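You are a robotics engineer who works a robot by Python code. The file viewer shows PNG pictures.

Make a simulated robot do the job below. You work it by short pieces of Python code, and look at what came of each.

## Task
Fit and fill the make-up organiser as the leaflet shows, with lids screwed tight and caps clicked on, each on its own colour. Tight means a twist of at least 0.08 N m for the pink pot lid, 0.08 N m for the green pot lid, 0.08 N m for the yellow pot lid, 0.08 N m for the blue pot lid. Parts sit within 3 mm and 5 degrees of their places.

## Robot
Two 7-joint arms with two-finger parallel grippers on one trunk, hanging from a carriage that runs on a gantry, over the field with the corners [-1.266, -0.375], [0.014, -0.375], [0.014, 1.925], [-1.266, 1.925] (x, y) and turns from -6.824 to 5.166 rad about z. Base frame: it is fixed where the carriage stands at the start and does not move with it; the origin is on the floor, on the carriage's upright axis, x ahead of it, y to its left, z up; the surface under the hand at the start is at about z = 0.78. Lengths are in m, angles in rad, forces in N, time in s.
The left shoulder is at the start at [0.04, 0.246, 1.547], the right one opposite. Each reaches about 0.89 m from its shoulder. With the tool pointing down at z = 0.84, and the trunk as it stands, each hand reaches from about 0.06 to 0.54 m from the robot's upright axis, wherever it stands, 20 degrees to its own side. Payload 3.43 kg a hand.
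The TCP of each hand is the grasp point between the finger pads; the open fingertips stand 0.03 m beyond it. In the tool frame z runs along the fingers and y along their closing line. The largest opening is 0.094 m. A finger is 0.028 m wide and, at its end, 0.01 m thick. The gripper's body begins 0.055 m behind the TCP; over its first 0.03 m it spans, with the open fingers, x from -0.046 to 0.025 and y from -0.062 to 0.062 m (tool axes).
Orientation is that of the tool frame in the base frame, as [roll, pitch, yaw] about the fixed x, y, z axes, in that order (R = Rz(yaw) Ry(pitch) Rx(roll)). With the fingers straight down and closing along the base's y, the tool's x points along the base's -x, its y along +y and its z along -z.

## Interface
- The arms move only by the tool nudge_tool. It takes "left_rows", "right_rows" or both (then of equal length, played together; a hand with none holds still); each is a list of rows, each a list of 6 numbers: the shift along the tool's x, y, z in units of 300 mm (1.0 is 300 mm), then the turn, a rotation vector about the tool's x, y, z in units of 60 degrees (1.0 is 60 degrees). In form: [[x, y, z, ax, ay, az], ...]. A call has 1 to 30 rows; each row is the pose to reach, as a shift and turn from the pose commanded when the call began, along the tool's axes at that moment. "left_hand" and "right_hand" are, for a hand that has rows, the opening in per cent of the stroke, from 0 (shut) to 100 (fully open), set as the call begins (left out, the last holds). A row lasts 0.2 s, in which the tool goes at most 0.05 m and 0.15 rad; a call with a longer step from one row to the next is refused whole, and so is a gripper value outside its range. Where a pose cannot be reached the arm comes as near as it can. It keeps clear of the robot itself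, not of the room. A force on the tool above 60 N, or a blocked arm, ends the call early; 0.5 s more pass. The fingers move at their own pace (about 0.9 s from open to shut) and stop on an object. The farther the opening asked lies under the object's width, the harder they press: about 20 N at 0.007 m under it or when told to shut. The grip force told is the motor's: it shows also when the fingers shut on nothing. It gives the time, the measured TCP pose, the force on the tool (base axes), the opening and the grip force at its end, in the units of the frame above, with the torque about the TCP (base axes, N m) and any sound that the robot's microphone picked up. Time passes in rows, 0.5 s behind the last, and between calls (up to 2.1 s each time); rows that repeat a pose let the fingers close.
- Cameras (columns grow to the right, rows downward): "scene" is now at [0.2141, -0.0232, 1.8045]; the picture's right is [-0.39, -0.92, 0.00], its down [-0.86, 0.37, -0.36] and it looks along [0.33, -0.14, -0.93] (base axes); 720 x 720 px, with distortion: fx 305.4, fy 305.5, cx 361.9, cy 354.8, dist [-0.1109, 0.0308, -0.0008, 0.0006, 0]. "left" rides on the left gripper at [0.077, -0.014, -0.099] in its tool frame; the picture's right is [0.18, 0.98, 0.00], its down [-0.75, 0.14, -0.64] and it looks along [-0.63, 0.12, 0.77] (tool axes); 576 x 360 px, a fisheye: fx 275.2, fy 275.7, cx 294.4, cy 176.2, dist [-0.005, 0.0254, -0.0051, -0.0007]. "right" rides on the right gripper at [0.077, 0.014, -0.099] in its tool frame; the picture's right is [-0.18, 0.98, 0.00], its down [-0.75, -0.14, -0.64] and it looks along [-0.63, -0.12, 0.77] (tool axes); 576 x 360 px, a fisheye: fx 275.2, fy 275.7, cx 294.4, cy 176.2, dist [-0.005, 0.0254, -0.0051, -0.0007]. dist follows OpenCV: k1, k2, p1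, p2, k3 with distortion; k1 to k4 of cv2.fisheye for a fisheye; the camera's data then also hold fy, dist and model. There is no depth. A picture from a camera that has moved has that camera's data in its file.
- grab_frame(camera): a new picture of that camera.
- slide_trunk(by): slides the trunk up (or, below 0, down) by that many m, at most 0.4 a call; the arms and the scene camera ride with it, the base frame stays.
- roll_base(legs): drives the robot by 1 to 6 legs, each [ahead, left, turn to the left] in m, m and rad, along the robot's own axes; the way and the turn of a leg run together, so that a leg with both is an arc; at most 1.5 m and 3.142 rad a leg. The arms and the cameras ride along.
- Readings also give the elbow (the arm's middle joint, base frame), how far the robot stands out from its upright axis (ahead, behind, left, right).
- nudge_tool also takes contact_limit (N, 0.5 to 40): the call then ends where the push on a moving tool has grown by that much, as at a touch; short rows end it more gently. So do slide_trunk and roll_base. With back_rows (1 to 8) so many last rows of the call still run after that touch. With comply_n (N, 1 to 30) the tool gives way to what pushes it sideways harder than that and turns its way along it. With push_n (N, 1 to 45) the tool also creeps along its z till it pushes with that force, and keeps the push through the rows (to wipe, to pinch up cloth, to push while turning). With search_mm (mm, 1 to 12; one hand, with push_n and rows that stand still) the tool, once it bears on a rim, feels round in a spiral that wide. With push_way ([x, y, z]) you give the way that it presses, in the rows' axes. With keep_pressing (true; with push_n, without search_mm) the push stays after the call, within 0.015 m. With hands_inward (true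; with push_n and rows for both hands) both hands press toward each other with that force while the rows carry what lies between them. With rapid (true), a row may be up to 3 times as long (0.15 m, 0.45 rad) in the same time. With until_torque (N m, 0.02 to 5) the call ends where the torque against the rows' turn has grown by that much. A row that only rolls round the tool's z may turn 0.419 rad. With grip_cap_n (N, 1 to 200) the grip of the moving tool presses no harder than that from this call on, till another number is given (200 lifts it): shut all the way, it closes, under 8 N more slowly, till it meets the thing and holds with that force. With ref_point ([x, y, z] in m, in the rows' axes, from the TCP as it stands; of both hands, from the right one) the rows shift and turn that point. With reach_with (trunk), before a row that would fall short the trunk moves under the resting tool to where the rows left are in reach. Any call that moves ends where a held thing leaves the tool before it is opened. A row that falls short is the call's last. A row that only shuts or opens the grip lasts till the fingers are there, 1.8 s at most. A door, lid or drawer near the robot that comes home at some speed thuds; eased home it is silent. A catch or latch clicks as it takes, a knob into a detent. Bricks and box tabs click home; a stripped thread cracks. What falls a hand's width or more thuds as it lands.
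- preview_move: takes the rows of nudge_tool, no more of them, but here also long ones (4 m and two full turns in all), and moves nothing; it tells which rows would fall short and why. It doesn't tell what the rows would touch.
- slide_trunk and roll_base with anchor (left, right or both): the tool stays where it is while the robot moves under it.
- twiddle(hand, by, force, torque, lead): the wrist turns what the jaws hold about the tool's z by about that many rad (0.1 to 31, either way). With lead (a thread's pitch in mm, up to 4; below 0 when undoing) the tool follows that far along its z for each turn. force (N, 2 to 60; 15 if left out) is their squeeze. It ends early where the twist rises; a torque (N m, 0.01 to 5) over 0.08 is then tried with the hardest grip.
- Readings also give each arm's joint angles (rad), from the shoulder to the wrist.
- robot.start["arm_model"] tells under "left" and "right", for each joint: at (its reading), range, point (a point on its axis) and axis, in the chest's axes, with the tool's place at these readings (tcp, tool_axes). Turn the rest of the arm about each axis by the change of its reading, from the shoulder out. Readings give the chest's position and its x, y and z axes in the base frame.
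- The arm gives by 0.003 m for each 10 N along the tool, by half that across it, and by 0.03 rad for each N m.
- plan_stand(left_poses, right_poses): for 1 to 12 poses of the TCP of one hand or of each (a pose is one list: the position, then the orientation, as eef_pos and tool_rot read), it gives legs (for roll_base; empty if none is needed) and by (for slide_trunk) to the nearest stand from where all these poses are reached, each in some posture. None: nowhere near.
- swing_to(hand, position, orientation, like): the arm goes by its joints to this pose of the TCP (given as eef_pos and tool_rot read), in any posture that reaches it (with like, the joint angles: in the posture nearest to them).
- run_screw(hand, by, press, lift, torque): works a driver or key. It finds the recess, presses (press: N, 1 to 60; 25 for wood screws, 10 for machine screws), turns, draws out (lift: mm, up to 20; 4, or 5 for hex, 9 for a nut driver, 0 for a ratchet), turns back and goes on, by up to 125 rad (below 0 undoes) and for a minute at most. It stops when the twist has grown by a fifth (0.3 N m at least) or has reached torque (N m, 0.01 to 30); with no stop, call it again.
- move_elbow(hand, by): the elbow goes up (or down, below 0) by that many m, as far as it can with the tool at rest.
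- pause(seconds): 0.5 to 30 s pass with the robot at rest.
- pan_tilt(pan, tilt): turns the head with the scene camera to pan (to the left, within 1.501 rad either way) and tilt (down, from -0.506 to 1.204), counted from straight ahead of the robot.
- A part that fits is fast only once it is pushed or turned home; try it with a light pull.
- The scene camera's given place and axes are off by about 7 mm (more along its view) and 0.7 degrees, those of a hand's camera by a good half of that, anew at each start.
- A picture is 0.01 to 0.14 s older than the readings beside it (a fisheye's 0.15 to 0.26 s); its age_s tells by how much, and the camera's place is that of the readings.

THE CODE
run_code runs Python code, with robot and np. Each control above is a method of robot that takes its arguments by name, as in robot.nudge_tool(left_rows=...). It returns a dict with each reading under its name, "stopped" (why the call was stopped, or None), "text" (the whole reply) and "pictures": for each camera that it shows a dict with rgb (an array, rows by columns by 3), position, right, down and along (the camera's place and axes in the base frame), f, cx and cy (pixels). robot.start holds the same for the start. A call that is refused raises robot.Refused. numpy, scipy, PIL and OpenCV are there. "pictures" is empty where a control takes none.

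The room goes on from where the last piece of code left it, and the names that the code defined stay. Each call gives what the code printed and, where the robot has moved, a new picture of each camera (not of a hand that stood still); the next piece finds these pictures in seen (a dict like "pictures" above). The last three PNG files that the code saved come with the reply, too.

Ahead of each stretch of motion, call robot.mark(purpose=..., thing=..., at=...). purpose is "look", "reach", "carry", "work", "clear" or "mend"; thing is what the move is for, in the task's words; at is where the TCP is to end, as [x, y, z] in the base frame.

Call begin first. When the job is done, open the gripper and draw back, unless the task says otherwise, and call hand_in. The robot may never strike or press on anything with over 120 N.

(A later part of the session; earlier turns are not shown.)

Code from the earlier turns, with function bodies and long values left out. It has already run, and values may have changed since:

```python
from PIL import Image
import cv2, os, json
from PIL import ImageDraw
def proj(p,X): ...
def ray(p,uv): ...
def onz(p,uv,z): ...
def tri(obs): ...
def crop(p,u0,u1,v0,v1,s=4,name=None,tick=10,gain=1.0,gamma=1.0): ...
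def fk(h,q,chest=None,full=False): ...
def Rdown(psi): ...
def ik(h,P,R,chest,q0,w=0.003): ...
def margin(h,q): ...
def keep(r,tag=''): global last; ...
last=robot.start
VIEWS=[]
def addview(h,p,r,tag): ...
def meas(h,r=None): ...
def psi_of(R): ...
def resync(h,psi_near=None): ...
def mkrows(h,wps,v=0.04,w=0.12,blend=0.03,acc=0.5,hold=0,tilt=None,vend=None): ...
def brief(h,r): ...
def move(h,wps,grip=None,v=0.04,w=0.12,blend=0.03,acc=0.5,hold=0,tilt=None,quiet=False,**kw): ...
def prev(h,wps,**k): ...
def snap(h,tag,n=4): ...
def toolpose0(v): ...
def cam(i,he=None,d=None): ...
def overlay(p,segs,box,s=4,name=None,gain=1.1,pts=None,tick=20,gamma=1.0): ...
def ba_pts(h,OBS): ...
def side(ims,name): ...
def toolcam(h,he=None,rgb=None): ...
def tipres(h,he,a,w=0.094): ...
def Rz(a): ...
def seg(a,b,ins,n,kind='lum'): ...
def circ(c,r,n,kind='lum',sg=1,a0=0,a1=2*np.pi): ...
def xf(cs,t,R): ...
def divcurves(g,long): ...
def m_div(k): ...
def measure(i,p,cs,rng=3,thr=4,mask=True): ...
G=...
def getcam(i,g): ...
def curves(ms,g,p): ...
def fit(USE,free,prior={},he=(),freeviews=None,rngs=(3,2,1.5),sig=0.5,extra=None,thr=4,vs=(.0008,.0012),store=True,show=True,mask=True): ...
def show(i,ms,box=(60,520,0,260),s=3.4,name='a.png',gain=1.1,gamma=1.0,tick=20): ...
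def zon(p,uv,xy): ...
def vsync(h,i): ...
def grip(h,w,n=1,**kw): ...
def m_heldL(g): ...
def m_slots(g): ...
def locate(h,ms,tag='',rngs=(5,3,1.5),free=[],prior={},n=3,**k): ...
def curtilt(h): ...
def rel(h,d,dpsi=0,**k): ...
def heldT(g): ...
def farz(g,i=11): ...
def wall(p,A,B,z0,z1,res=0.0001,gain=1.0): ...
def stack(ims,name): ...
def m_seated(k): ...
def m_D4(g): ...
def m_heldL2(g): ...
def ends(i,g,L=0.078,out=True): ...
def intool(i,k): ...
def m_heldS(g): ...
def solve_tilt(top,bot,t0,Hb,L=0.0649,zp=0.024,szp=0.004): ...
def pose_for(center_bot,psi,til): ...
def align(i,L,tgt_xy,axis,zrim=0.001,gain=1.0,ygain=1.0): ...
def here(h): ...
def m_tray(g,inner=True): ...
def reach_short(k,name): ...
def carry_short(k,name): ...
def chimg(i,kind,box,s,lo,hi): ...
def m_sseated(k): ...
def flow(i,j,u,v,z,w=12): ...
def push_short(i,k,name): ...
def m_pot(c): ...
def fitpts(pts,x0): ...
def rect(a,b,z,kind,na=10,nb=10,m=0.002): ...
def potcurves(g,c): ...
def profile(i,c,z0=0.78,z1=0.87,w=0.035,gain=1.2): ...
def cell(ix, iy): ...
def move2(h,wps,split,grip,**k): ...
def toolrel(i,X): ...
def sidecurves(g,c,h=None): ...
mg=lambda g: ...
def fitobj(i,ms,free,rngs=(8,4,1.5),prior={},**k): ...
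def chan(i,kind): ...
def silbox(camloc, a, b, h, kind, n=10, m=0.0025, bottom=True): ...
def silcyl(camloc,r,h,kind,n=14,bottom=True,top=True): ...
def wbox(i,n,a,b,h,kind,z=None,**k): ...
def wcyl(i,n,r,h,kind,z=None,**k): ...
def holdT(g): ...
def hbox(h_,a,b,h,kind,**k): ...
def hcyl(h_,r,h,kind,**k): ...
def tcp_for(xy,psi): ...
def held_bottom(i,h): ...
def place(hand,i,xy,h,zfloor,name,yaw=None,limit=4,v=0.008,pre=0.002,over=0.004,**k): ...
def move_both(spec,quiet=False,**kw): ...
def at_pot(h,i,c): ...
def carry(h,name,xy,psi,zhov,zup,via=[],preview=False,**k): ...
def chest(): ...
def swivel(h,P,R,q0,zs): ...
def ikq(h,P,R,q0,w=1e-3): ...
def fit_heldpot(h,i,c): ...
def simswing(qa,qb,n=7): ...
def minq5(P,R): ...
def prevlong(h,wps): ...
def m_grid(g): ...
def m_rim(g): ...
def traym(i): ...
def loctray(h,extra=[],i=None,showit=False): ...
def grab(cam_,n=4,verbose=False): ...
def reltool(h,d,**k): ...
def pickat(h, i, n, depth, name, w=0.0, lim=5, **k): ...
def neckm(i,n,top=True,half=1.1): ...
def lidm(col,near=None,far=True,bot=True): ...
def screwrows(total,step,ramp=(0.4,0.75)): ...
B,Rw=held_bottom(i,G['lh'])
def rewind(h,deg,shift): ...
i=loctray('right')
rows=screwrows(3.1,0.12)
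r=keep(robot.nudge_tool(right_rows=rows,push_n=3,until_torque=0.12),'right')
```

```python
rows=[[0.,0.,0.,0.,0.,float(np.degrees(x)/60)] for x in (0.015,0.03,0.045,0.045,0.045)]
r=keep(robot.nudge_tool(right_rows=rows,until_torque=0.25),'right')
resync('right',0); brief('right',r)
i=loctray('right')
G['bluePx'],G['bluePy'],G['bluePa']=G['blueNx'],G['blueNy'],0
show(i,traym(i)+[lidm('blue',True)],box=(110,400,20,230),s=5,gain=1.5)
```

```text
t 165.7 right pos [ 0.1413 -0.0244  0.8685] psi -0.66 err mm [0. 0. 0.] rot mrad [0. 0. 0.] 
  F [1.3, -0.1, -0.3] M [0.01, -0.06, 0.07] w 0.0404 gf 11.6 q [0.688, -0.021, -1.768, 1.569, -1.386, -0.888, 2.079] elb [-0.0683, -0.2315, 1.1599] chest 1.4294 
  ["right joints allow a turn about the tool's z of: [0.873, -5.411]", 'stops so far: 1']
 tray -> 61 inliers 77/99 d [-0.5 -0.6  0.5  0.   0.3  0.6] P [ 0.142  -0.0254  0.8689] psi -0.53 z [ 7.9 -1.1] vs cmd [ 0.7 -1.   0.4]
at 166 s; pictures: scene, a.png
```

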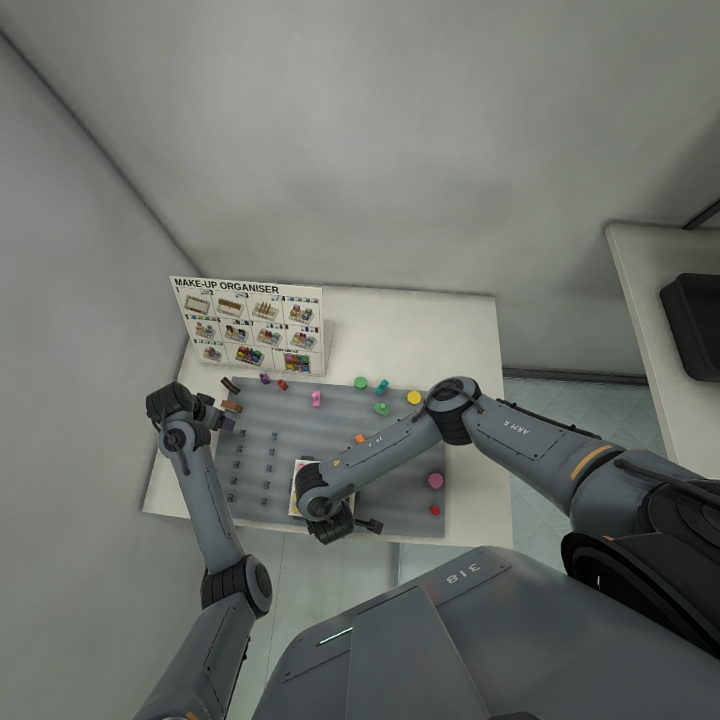

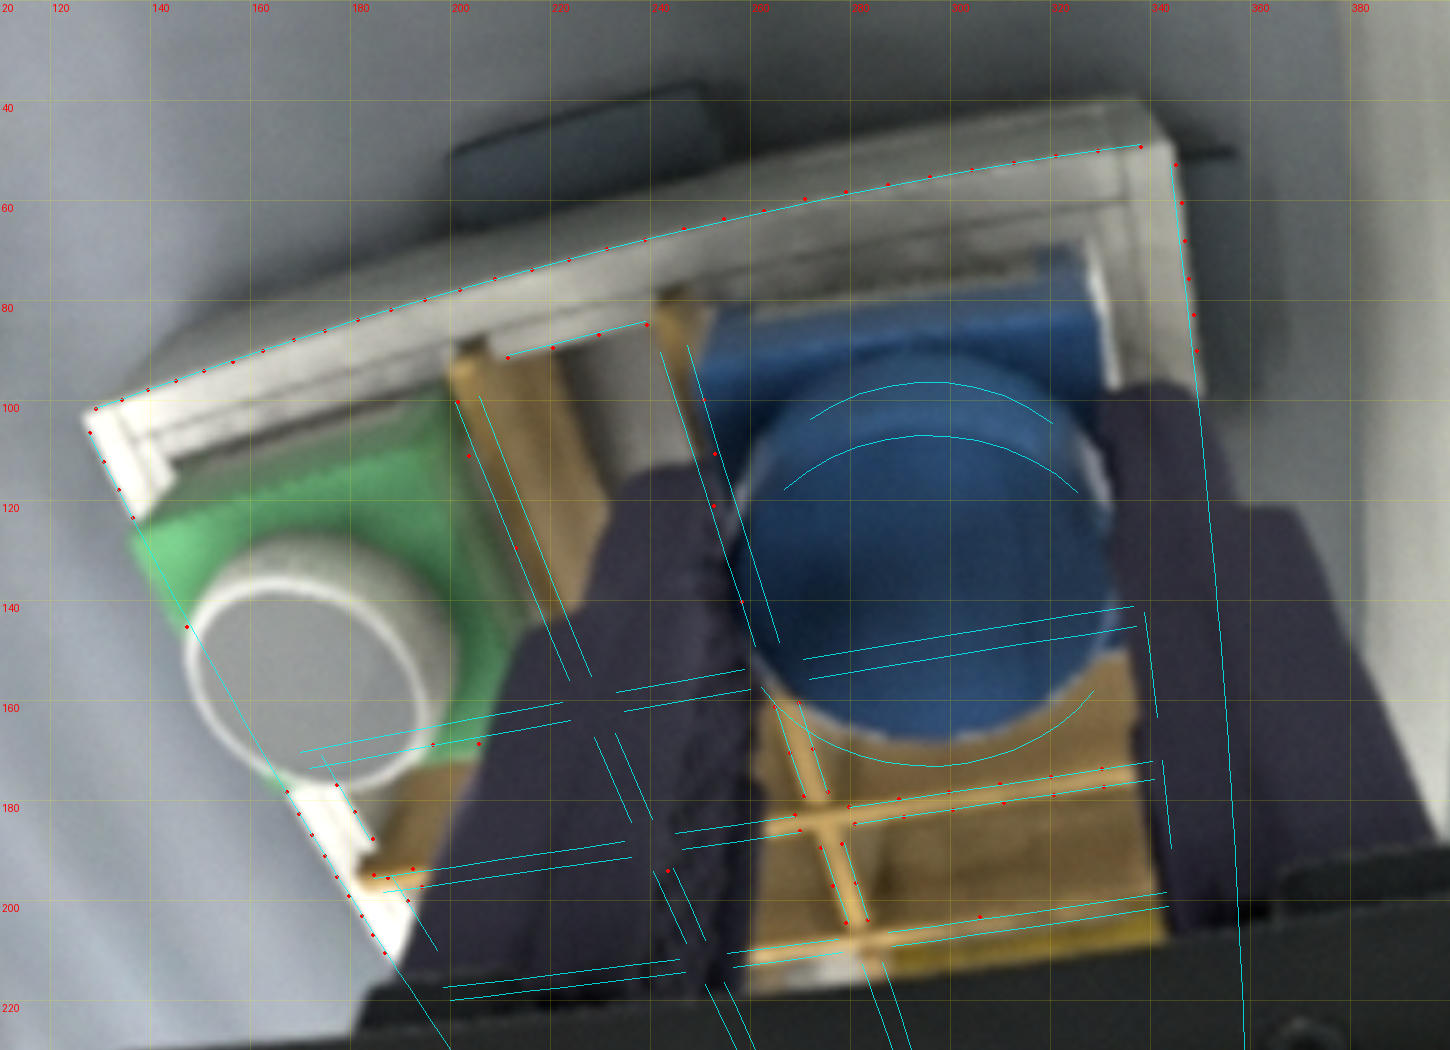

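```python
print(last['text'])
ims=[]
for k in (58,59,60,61):
    p=cam(k)
    cx,cy=cell(-2,1); s=7000
    U,V=np.meshgrid(np.arange(560),np.arange(560))
    X=np.stack([cx+0.04-U/s,cy-0.04+V/s,0*U+0.8345],-1)
    uv=proj(p,X).astype(np.float32)
    o=cv2.remap(np.asarray(p['rgb'],np.float32),uv[...,0],uv[...,1],cv2.INTER_CUBIC)
    im=Image.fromarray(np.clip(o*1.6,0,255).astype(np.uint8)); d=ImageDraw.Draw(im)
    a=0.0219*s; d.rectangle([280-a,280-a,280+a,280+a],outline=(0,255,255)); ims.append(im)
side(ims[:2],'a.png'); side(ims[2:],'b.png')
```

```text
t: 165.7
left_eef_pos: [0.4754, -0.2047, 0.9304]
left_tool_rot: [-3.14, -0.002, 1.39]
left_ft_force: [-0.3, 0.3, 0.4]
left_mean force: [-0.26, 0.23, 0.02]
left_moment: [0.04, 0.01, 0.02]
left_grip_width: 0.0664
left_finger_force: 0.1
left_joint angles: [0.136, 0.019, 0.068, 1.583, 0.059, -1.724, -0.784]
left_elbow: [0.2836, 0.1017, 1.0977]
right_eef_pos: [0.1413, -0.0244, 0.8685]
right_tool_rot: [-3.14, 0.007, 3.13]
right_ft_force: [1.3, -0.1, -0.3]
right_mean force: [1.27, 0.0, -0.03]
right_moment: [0.01, -0.06, 0.07]
right_grip_width: 0.0404
right_finger_force: 11.6
right_joint angles: [0.688, -0.021, -1.768, 1.569, -1.386, -0.888, 2.079]
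right_elbow: [-0.0683, -0.2315, 1.1599]
right joints allow a turn about the tool's z of: [0.873, -5.411]
trunk travel left (down, up): [-0.581, 0.2]
robot x, y, heading: [0.0026, 0.0878, -1.095]
stands out: [0.527, 0.094, 0.34, 0.305]
chest position: [0.0042, 0.0888, 1.4294]
chest axes: [[0.4592, -0.8883, 0.0002], [0.8883, 0.4592, 0.0002], [-0.0003, 0.0, 1.0]]
head pan, tilt: [-0.405, 1.201]
stops so far: 1
at 166 s; pictures: a.png, b.png
```

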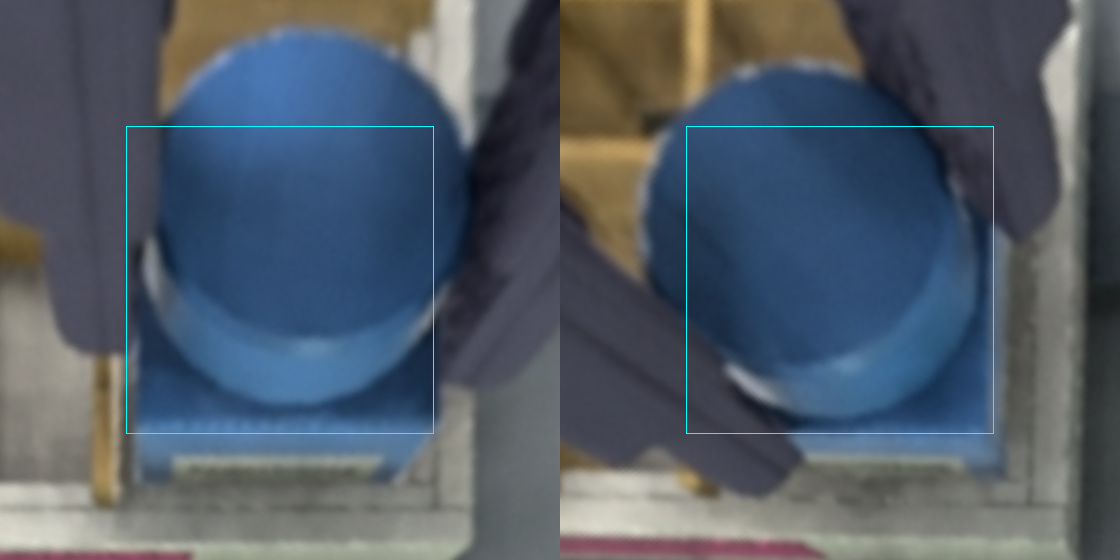

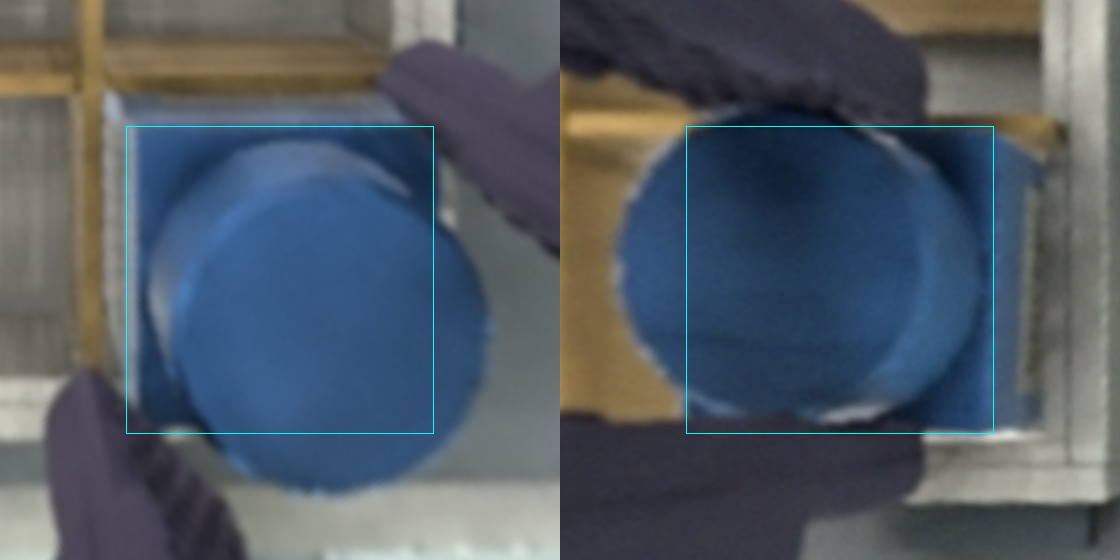

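```python
rows=[[0.,0.,0.,0.,0.,float(np.degrees(x)/60)] for x in (0.025,0.05,0.075,0.075)]
r=keep(robot.nudge_tool(right_rows=rows,until_torque=0.2),'right')
resync('right',0); brief('right',r)
i=loctray('right')
def topview(k,xy,z,half=0.04,s=7000,gain=1.6,sq=0.0219):
    p=cam(k); n=int(2*half*s); U,V=np.meshgrid(np.arange(n),np.arange(n))
    X=np.stack([xy[0]+half-U/s,xy[1]-half+V/s,0*U+z],-1); uv=proj(p,X).astype(np.float32)
    o=cv2.remap(np.asarray(p['rgb'],np.float32),uv[...,0],uv[...,1],cv2.INTER_CUBIC)
    im=Image.fromarray(np.clip(o*gain,0,255).astype(np.uint8)); d=ImageDraw.Draw(im)
    if sq: a=np.array(sq)*np.ones(2)*s; d.rectangle([n/2-a[0],n/2-a[1],n/2+a[0],n/2+a[1]],outline=(0,255,255))
    return im
side([topview(61,cell(-2,1),0.8345),topview(i,cell(-2,1),0.8345)],'a.png')
```

```text
t 166.7 right pos [ 0.1417 -0.0246  0.8682] psi -4.56 err mm [0. 0. 0.] rot mrad [0. 0. 0.] 
  F [2.2, -1.0, 0.8] M [0.03, -0.08, 0.13] w 0.0404 gf 11.9 q [0.752, -0.047, -1.841, 1.571, -1.347, -0.817, 2.196] elb [-0.0531, -0.238, 1.1775] chest 1.4297 
  ["right joints allow a turn about the tool's z of: [0.873, -5.585]", 'stops so far: 1']
 tray -> 62 inliers 73/81 d [ 0.7 -0.1  0.5 -0.9  0.1  2.2] P [ 0.1429 -0.0245  0.8695] psi -4.46 z [0.3 1.2] vs cmd [1.2 0.1 1.3]
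at 167 s; pictures: scene, right, a.png
```

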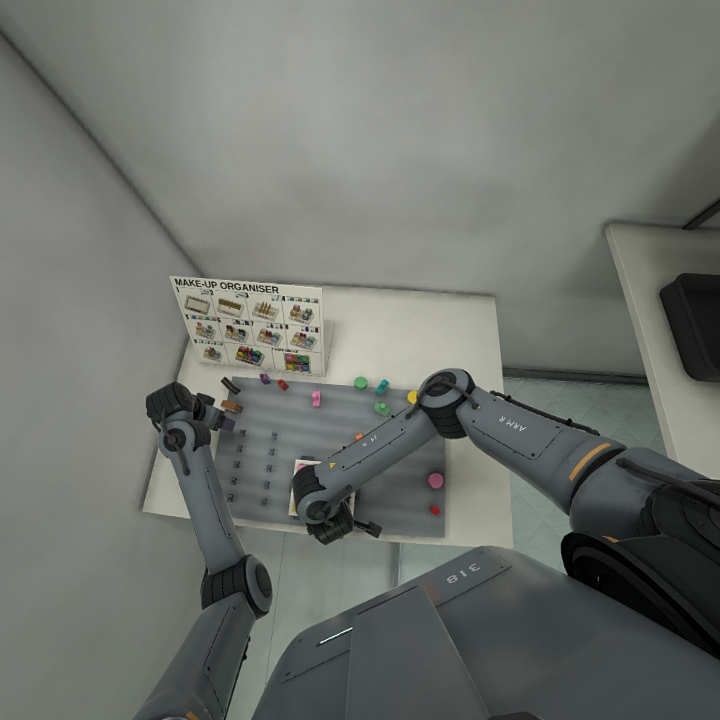

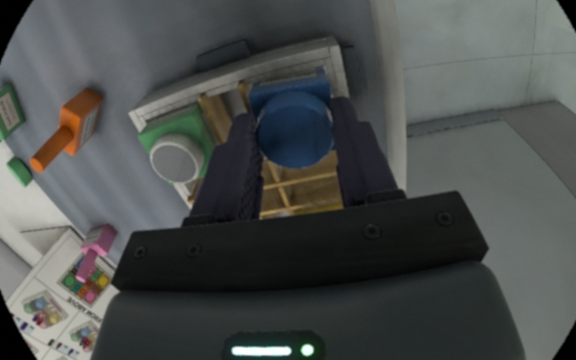

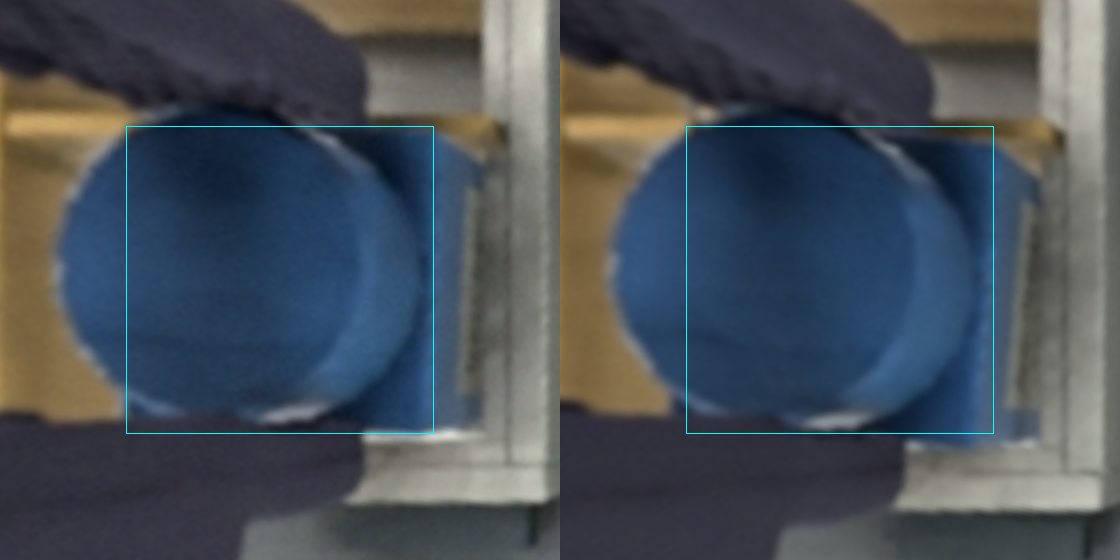

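```python
rows=[[0.,0.,0.,0.,0.,float(np.degrees(x)/60)] for x in (0.02,0.035)]
r=keep(robot.nudge_tool(right_rows=rows,until_torque=0.12),'right')
resync('right',0); brief('right',r)
g_=robot.grab_frame(camera='right'); print([k for k in g_.keys()], g_['text'][:300])
i=loctray('right')
side([topview(62,cell(-2,1),0.8345),topview(i,cell(-2,1),0.8345)],'a.png')
```

```text
t 167.5 right pos [ 0.1414 -0.0247  0.8683] psi -6.57 err mm [0. 0. 0.] rot mrad [0. 0. 0.] 
  F [1.9, 1.5, 0.3] M [0.01, -0.05, 0.15] w 0.0404 gf 12.1 q [0.794, -0.061, -1.89, 1.585, -1.314, -0.778, 2.262] elb [-0.0455, -0.2448, 1.1849] chest 1.4289 
  ["right joints allow a turn about the tool's z of: [0.873, -5.585]", 'stops so far: 1']
['stopped', 'text', 'taken', 'pictures'] taken
 tray -> 63 inliers 70/85 d [ 0.7  0.6  0.8 -0.5  0.3  1.2] P [ 0.1426 -0.0246  0.8693] psi -6.45 z [5.6 2.8] vs cmd [1.2 0.1 1. ]
at 168 s; pictures: scene, a.png
```

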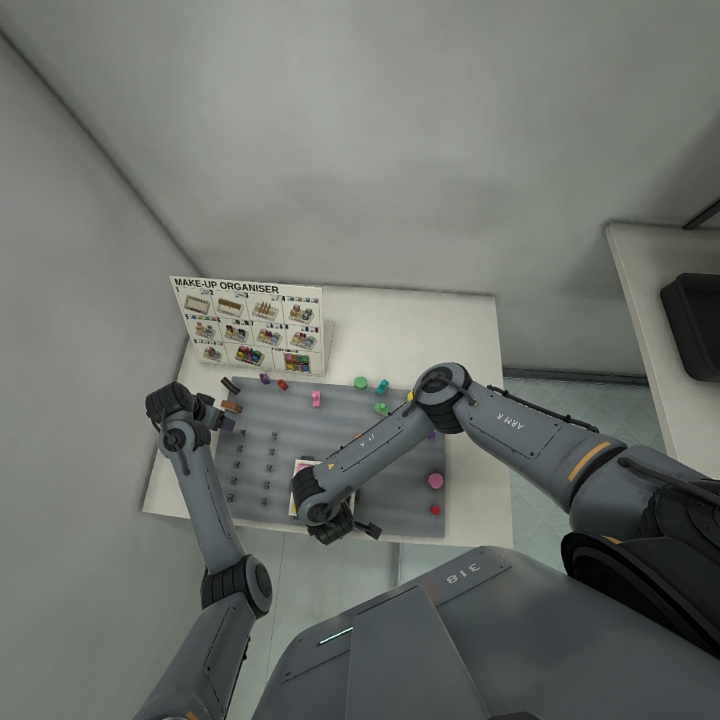

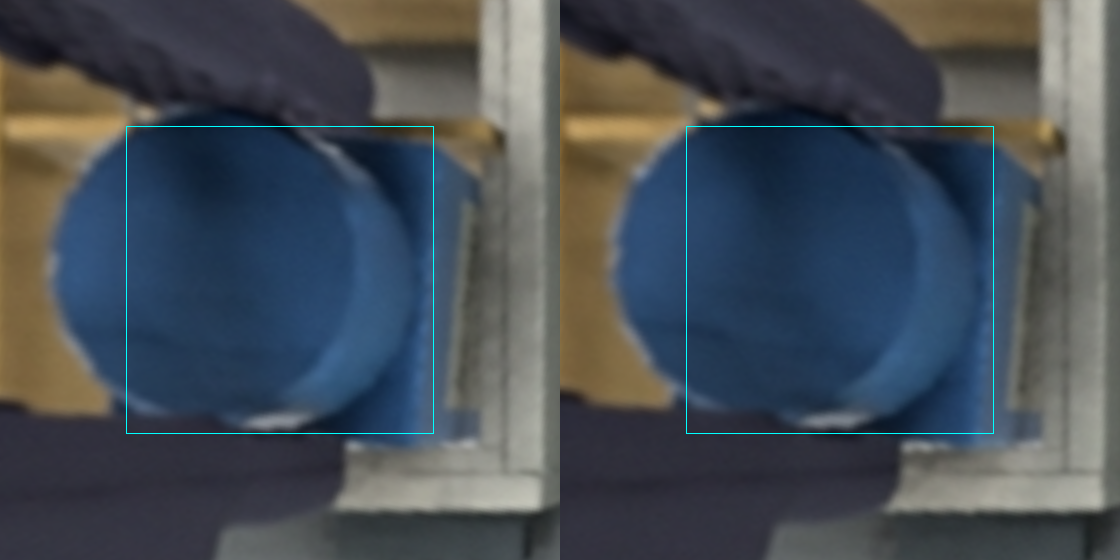

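```python
rows=[[0.,0.,0.,0.,0.,float(-x/60)] for x in (3,6.1)]
r=keep(robot.nudge_tool(right_rows=rows),'right')
resync('right',0); brief('right',r)
i=loctray('right')
side([topview(63,cell(-2,1),0.8345),topview(i,cell(-2,1),0.8345)],'a.png')
side([crop(cam(55),440,576,0,280,s=4,tick=20,gain=1.3),crop(cam(56),440,576,0,300,s=4,tick=20,gain=1.3),crop(cam(63),0,130,50,260,s=4,tick=20,gain=1.3)],'b.png')
print([(k,v.get('tag'),v.get('h',v.get('hand'))) for k,v in enumerate(VIEWS)] if isinstance(VIEWS,list) else [(k,v.get('tag')) for k,v in VIEWS.items()])
```

```text
t 168.3 right pos [ 0.1408 -0.026   0.869 ] psi -1.12 err mm [0. 0. 0.] rot mrad [0. 0. 0.] 
  F [0.3, -0.2, 2.3] M [0.0, 0.01, 0.0] w 0.0404 gf 11.7 q [0.859, -0.091, -1.963, 1.593, -1.271, -0.714, 2.211] elb [-0.0298, -0.2517, 1.2001] chest 1.4292 
  ["right joints allow a turn about the tool's z of: [0.873, -5.585]", 'stops so far: 1']
 tray -> 64 inliers 54/92 d [-0.5  0.   0.2  1.3 -1.3 -3.8] P [ 0.1411 -0.026   0.869 ] psi -1.30 z [2.2 3.2] vs cmd [0.3 0.  0. ]
[(0, 'start', 'left'), (1, 'start', 'right'), (2, 'stand', 'left'), (3, 'stand', 'right'), (4, 'lowered', 'left'), (5, 'lowered', 'right'), (6, 'A', 'left'), (7, 'B', 'left'), (8, 'at D2', 'left'), (9, 'hover L1', 'left'), (10, '', 'left'), (11, '', 'left'), (12, '', 'left'), (13, '', 'left'), (14, '', 'left'), (15, '', 'left'), (16, '', 'left'), (17, '', 'left'), (18, '', 'left'), (19, '', 'left'), (20, '', 'left'), (21, '', 'left'), (22, '', 'left'), (23, '', 'left'), (24, '', 'left'), (25, '', 'left'), (26, '', 'left'), (27, '', 'left'), (28, '', 'left'), (29, '', 'left'), (30, '', 'left'), (31, '', 'left'), (32, '', 'left'), (33, '', 'left'), (34, '', 'left'), (35, '', 'left'), (36, '', 'left'), (37, '', 'left'), (38, '', 'left'), (39, '', 'left'),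 (40, '', 'left'), (41, 'at green', 'left'), (42, '', 'left'), (43, '', 'left'), (44, 'park', 'left'), (45, 'at yellow', 'right'), (46, '', 'right'), (47, '', 'right'), (48, 'at pink', 'right'), (49, '', 'right'), (50, 'tray', 'right'), (51, 'at blue', 'right'), (52, 'at blue', 'right'), (53, 'tray', 'right'), (54, 'tray', 'right'), (55, 'blue lid hover', 'right'), (56, 'blue lid gripped', 'right'), (57, 'tray', 'right'), (58, 'tray', 'right'), (59, 'tray', 'right'), (60, 'tray', 'right'), (61, 'tray', 'right'), (62, 'tray', 'right'), (63, 'tray', 'right'), (64, 'tray', 'right')]
at 168 s; pictures: scene, right, a.png, b.png
```

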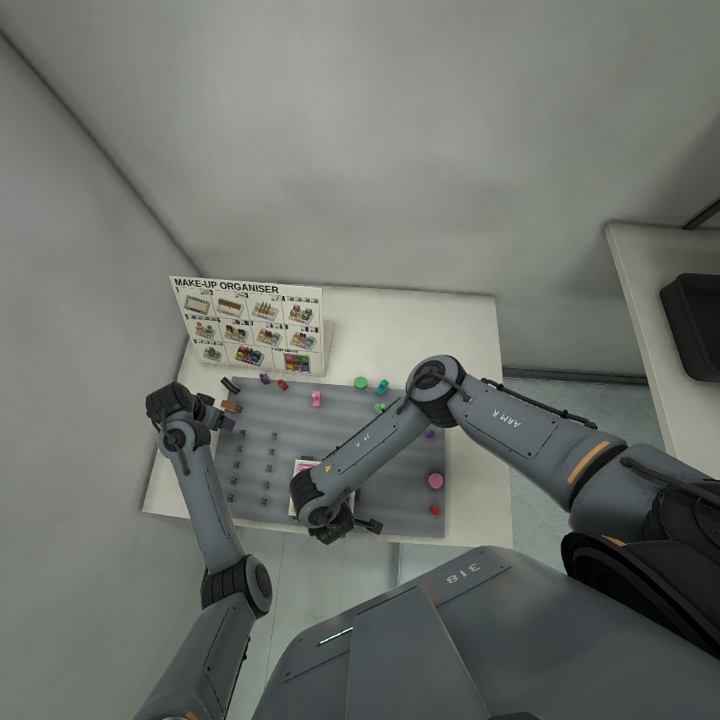

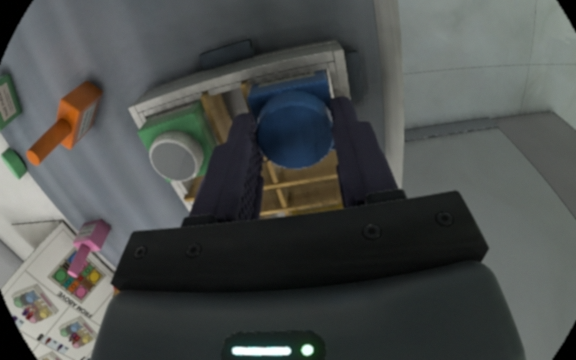

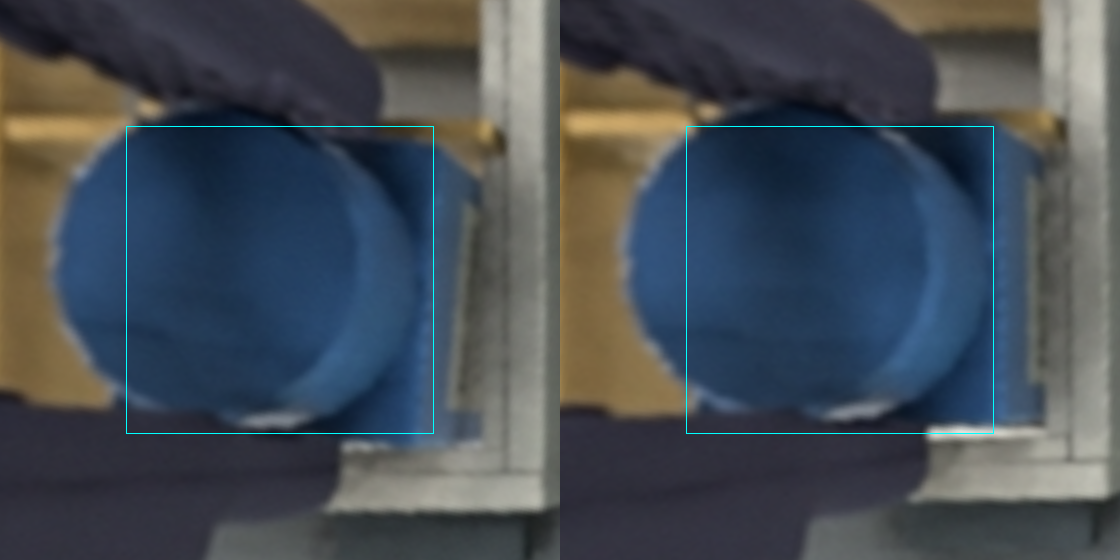

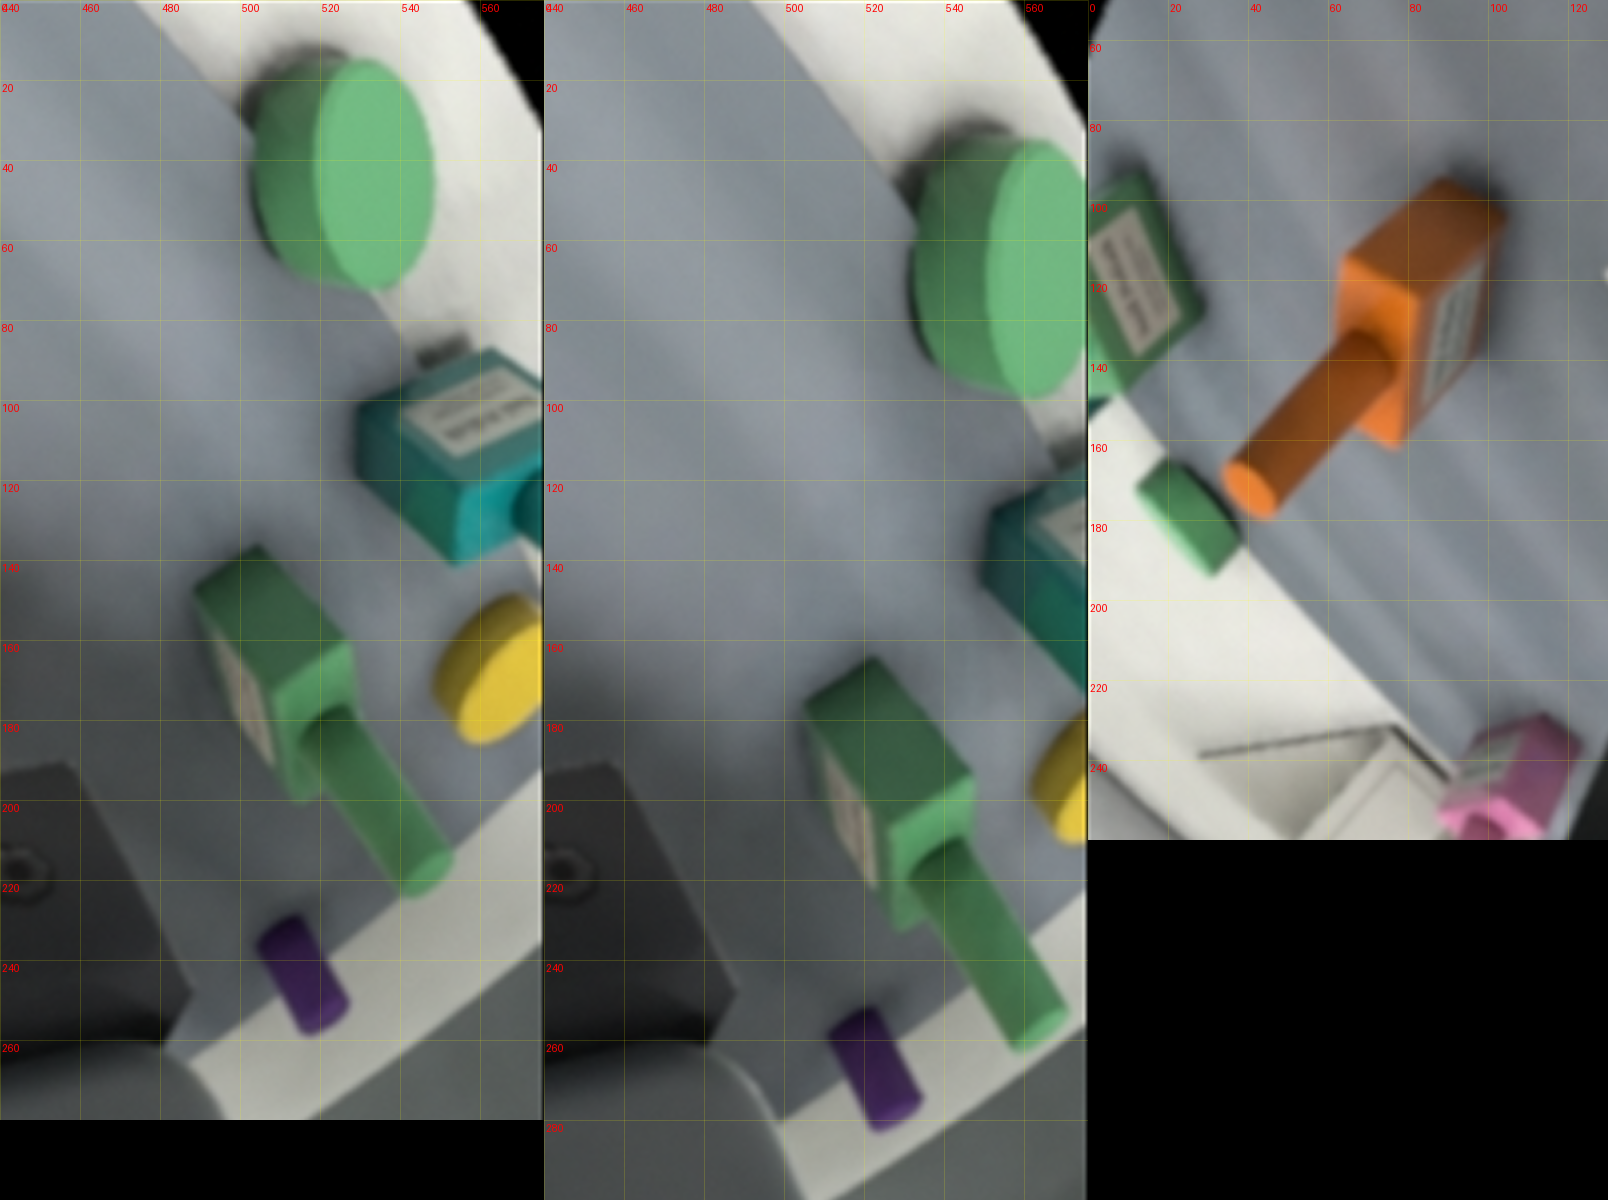

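```python
for k,pts in ((55,[(489,147),(505,136),(529,101),(529,118),(563,87)]),(63,[(89,95),(105,103),(97,139),(13,92),(29,128),(114,228),(124,237),(97,232)])):
    print(k,np.round(onz(cam(k),np.array(pts,float),0.7875),4))
print(tri([(cam(55),np.array([546.,219])),(cam(56),np.array([563.,258]))]))
print(tri([(cam(63),np.array([40.,172])),(cam(54),np.array([18.,163]))]))
Image.fromarray(cam(41)['rgb'].astype(np.uint8)).resize((1440,900),Image.LANCZOS).save('a.png')
Image.fromarray(cam(45)['rgb'].astype(np.uint8)).resize((1440,900),Image.LANCZOS).save('b.png')
Image.fromarray(cam(48)['rgb'].astype(np.uint8)).resize((1440,900),Image.LANCZOS).save('c.png')
```

```text
55 [[ 0.0766 -0.2941  0.7875]
 [ 0.071  -0.3108  0.7875]
 [ 0.0779 -0.3463  0.7875]
 [ 0.0631 -0.3375  0.7875]
 [ 0.0546 -0.3811  0.7875]]
63 [[ 0.082  -0.1858  0.7875]
 [ 0.0954 -0.1745  0.7875]
 [ 0.1208 -0.2088  0.7875]
 [ 0.0313 -0.2811  0.7875]
 [ 0.0722 -0.2936  0.7875]
 [ 0.232  -0.2903  0.7875]
 [ 0.2507 -0.2885  0.7875]
 [ 0.2327 -0.3301  0.7875]]
(array([ 0.08510297, -0.29486133,  0.87228091]), [array([-1.5,  0.9]), array([ 1.7, -0.9])])
(array([ 0.10029148, -0.19492779,  0.86417745]), [array([0.3, 0.1]), array([-0.3, -0.1])])
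at 168 s; pictures: a.png, b.png, c.png
```

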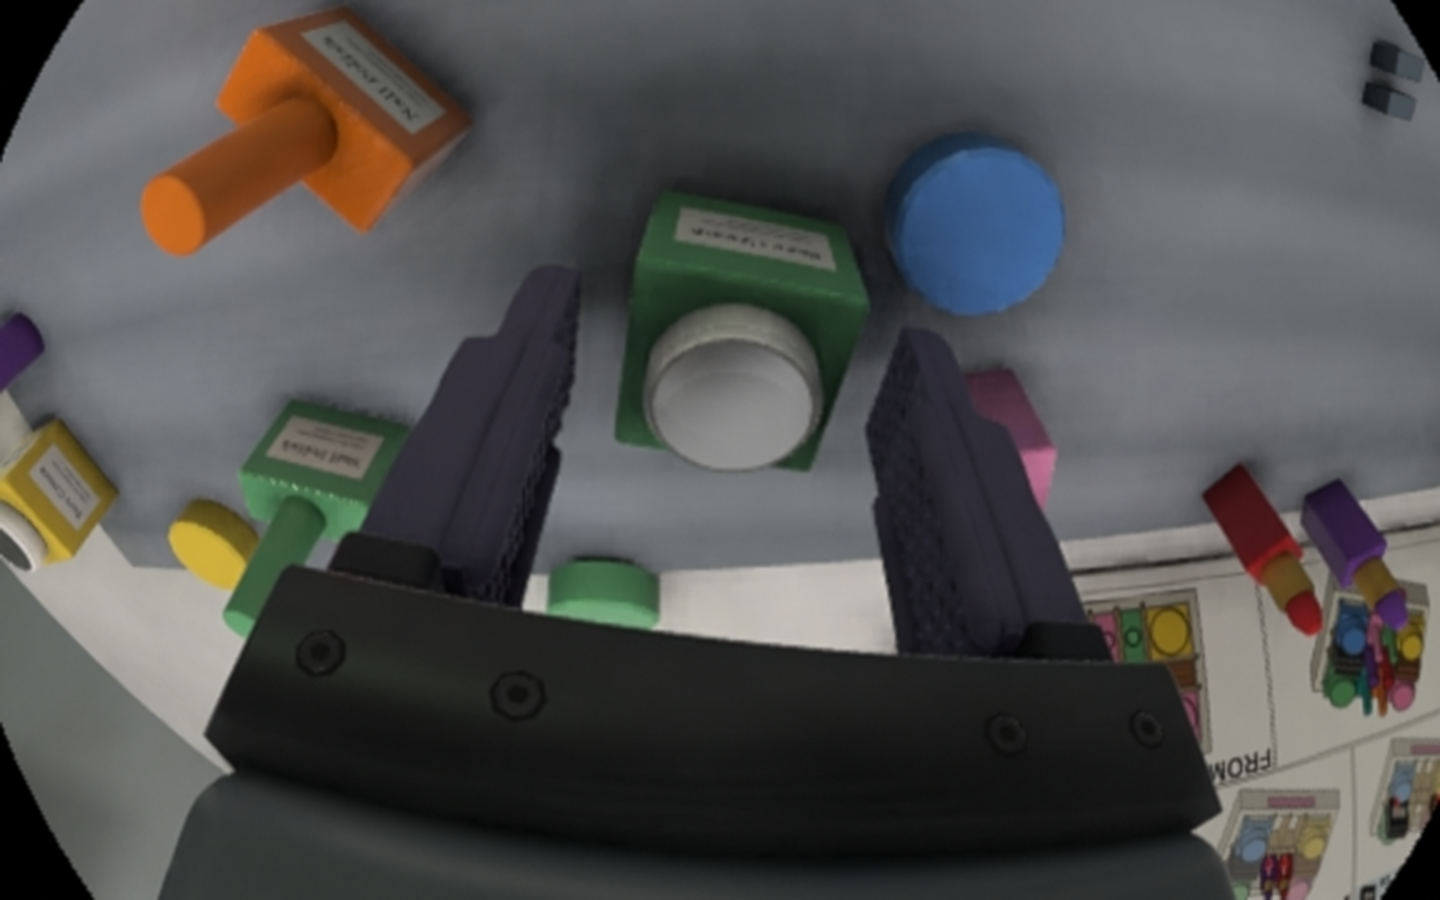

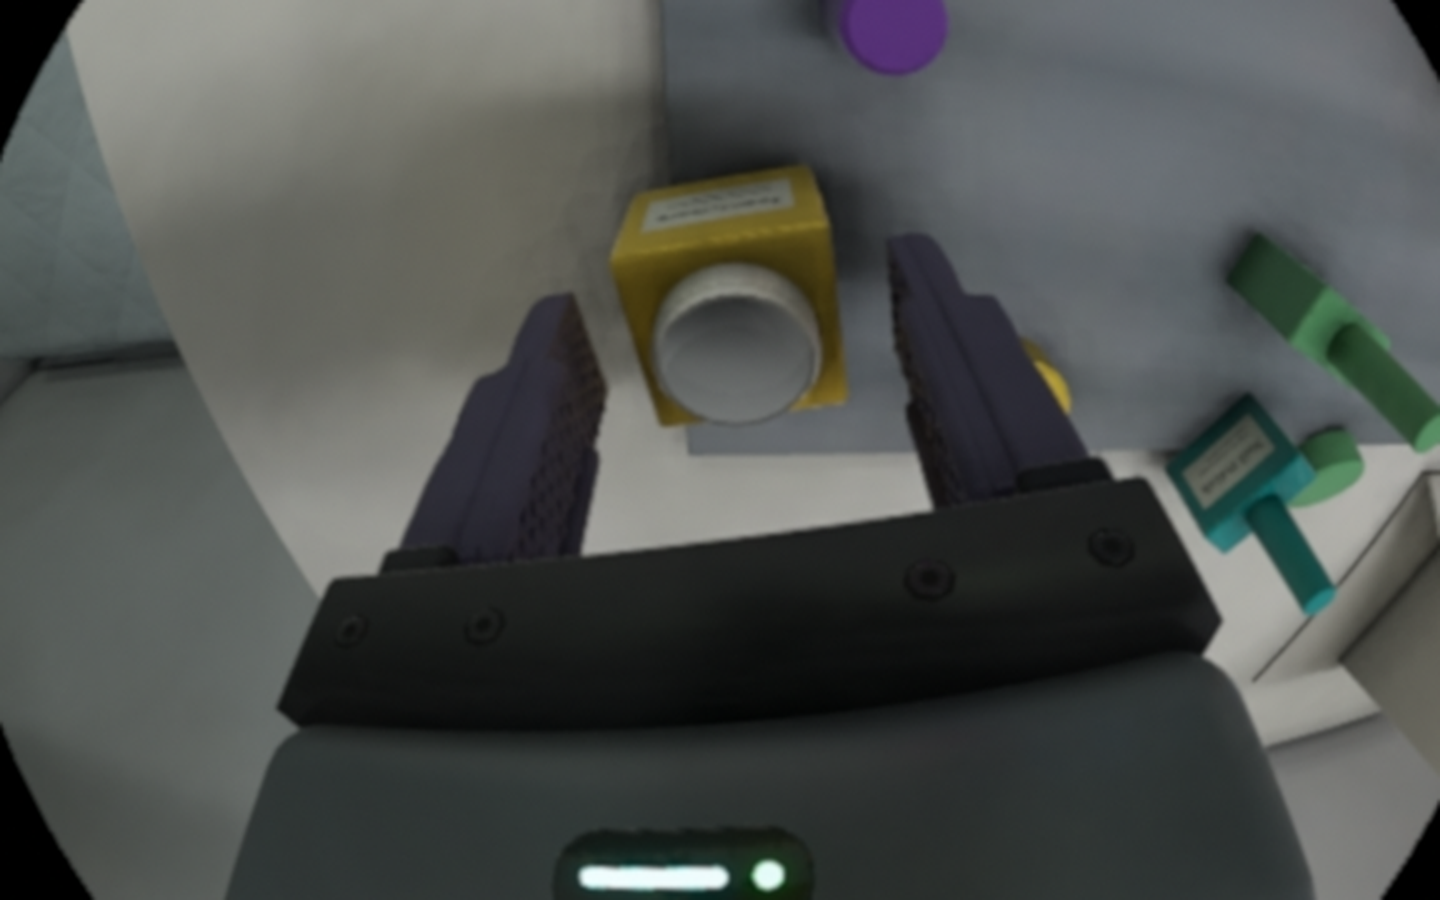

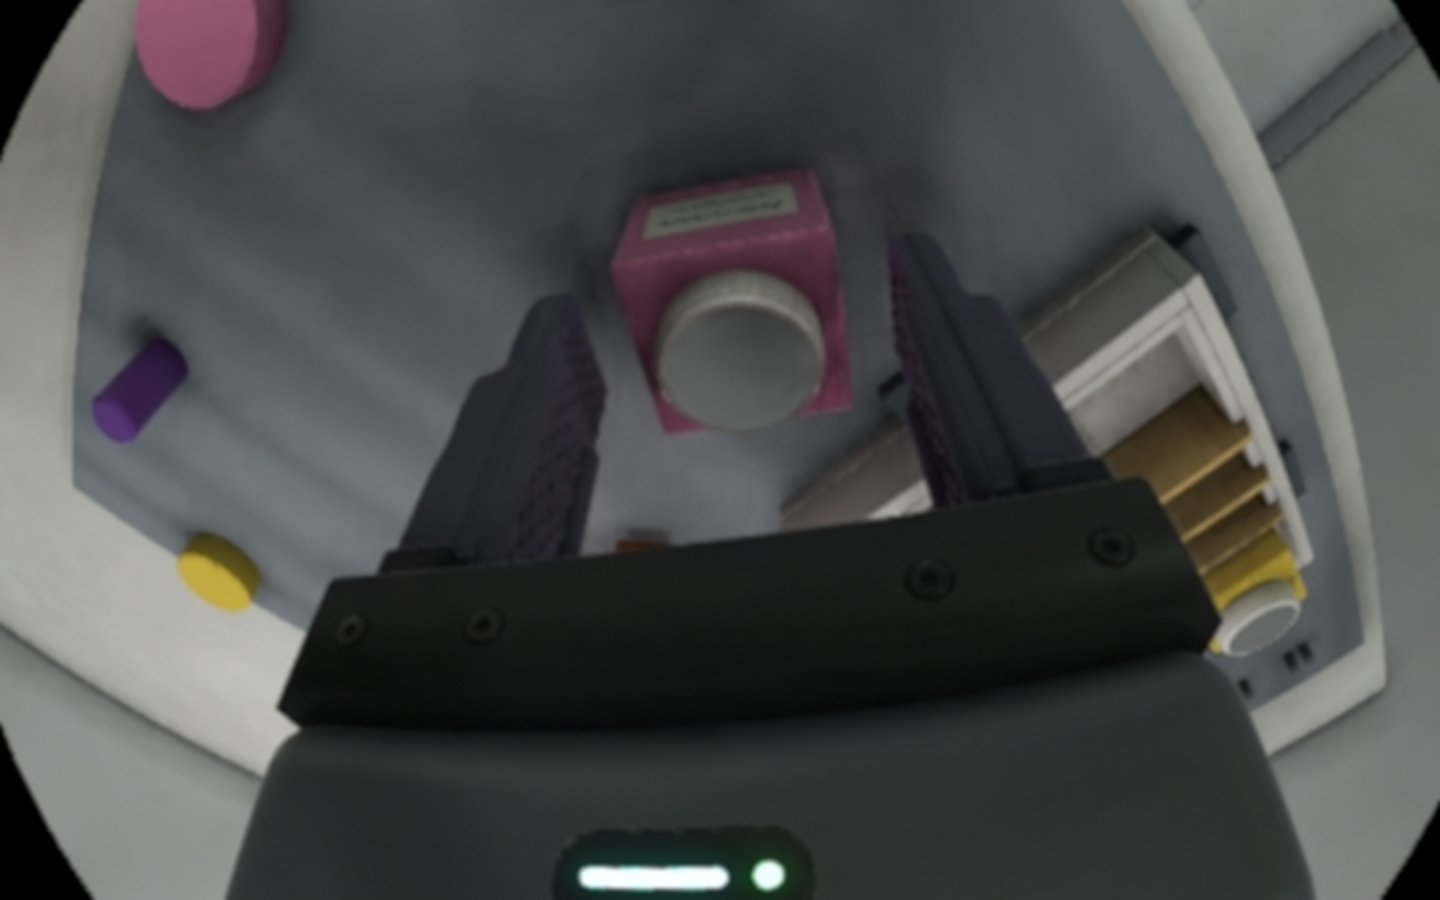

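```python
G.update(ba=0.0215,bb=0.009,bh=0.035,bz=0.8225,sr=0.0068,sh=0.041,stz=0.864)
for n,(x,y,a) in dict(orange=(0.101,-0.197,-53.5),green=(0.0505,-0.296,-17),teal=(0.059,-0.359,56),pink=(0.242,-0.309,-89)).items():
    G.update({n+'Bx':x,n+'By':y,n+'Ba':np.radians(a)})
def botm(i,n):
    return [wbox(i,n+'B','ba','bb','bh','n:'+n,z='bz'),wcyl(i,n+'B','sr',0.022,'n:'+n,z='stz',bottom=False)]
U={41:botm(41,'orange')+botm(41,'green'),45:botm(45,'green')+botm(45,'teal'),55:botm(55,'green')+botm(55,'teal')+botm(55,'pink'),56:botm(56,'green')+botm(56,'pink'),63:botm(63,'orange')+botm(63,'pink'),54:botm(54,'orange')+botm(54,'pink')}
fr=[n+'B'+k for n in ('orange','green','teal','pink') for k in 'xya']+['ba','bb','bh','bz','sr','stz']
fit(U,fr,rngs=(6,4,2,1.5),thr=2,freeviews=[41,45,55,56],vs=(.0015,.0015))
show(41,U[41],box=(40,220,0,270),s=3.5,name='a.png'); side([show(45,U[45],box=(440,576,70,260),s=4,name=None),show(55,U[55],box=(290,576,0,240),s=3.4,name=None)],'b.png')
```

```text
orangeBx 100.73(0.10) orangeBy -196.29(0.48) orangeBa -932.73(4.20) greenBx 50.55(0.28) greenBy -293.89(0.70) greenBa -343.04(4.43) tealBx 53.68(0.35) tealBy -359.80(0.86) tealBa 962.41(10.90) pinkBx 241.04(0.49) pinkBy -306.90(0.74) pinkBa -1465.74(7.19) ba 21.34(0.08) bb 9.27(0.05) bh 34.85(0.17) bz 823.46(0.36) sr 6.30(0.04) stz 863.83(0.28)
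 view 41 n 113 mad 0.12 d [ 2.   1.3 -0.7  1.   0.2  0.2]
 view 45 n 77 mad 0.20 d [ 0.7 -1.2  0.  -1.9  0.3 -0.1]
 view 55 n 113 mad 0.21 d [-1.1  0.3  3.  -1.8  1.3 -1.7]
 view 56 n 54 mad 0.12 d [ 0.3 -0.4 -1.3 -0.6 -0.9  0.5]
 view 63 n 85 mad 0.24 d 
 view 54 n 105 mad 0.23 d
at 168 s; pictures: a.png, b.png
```

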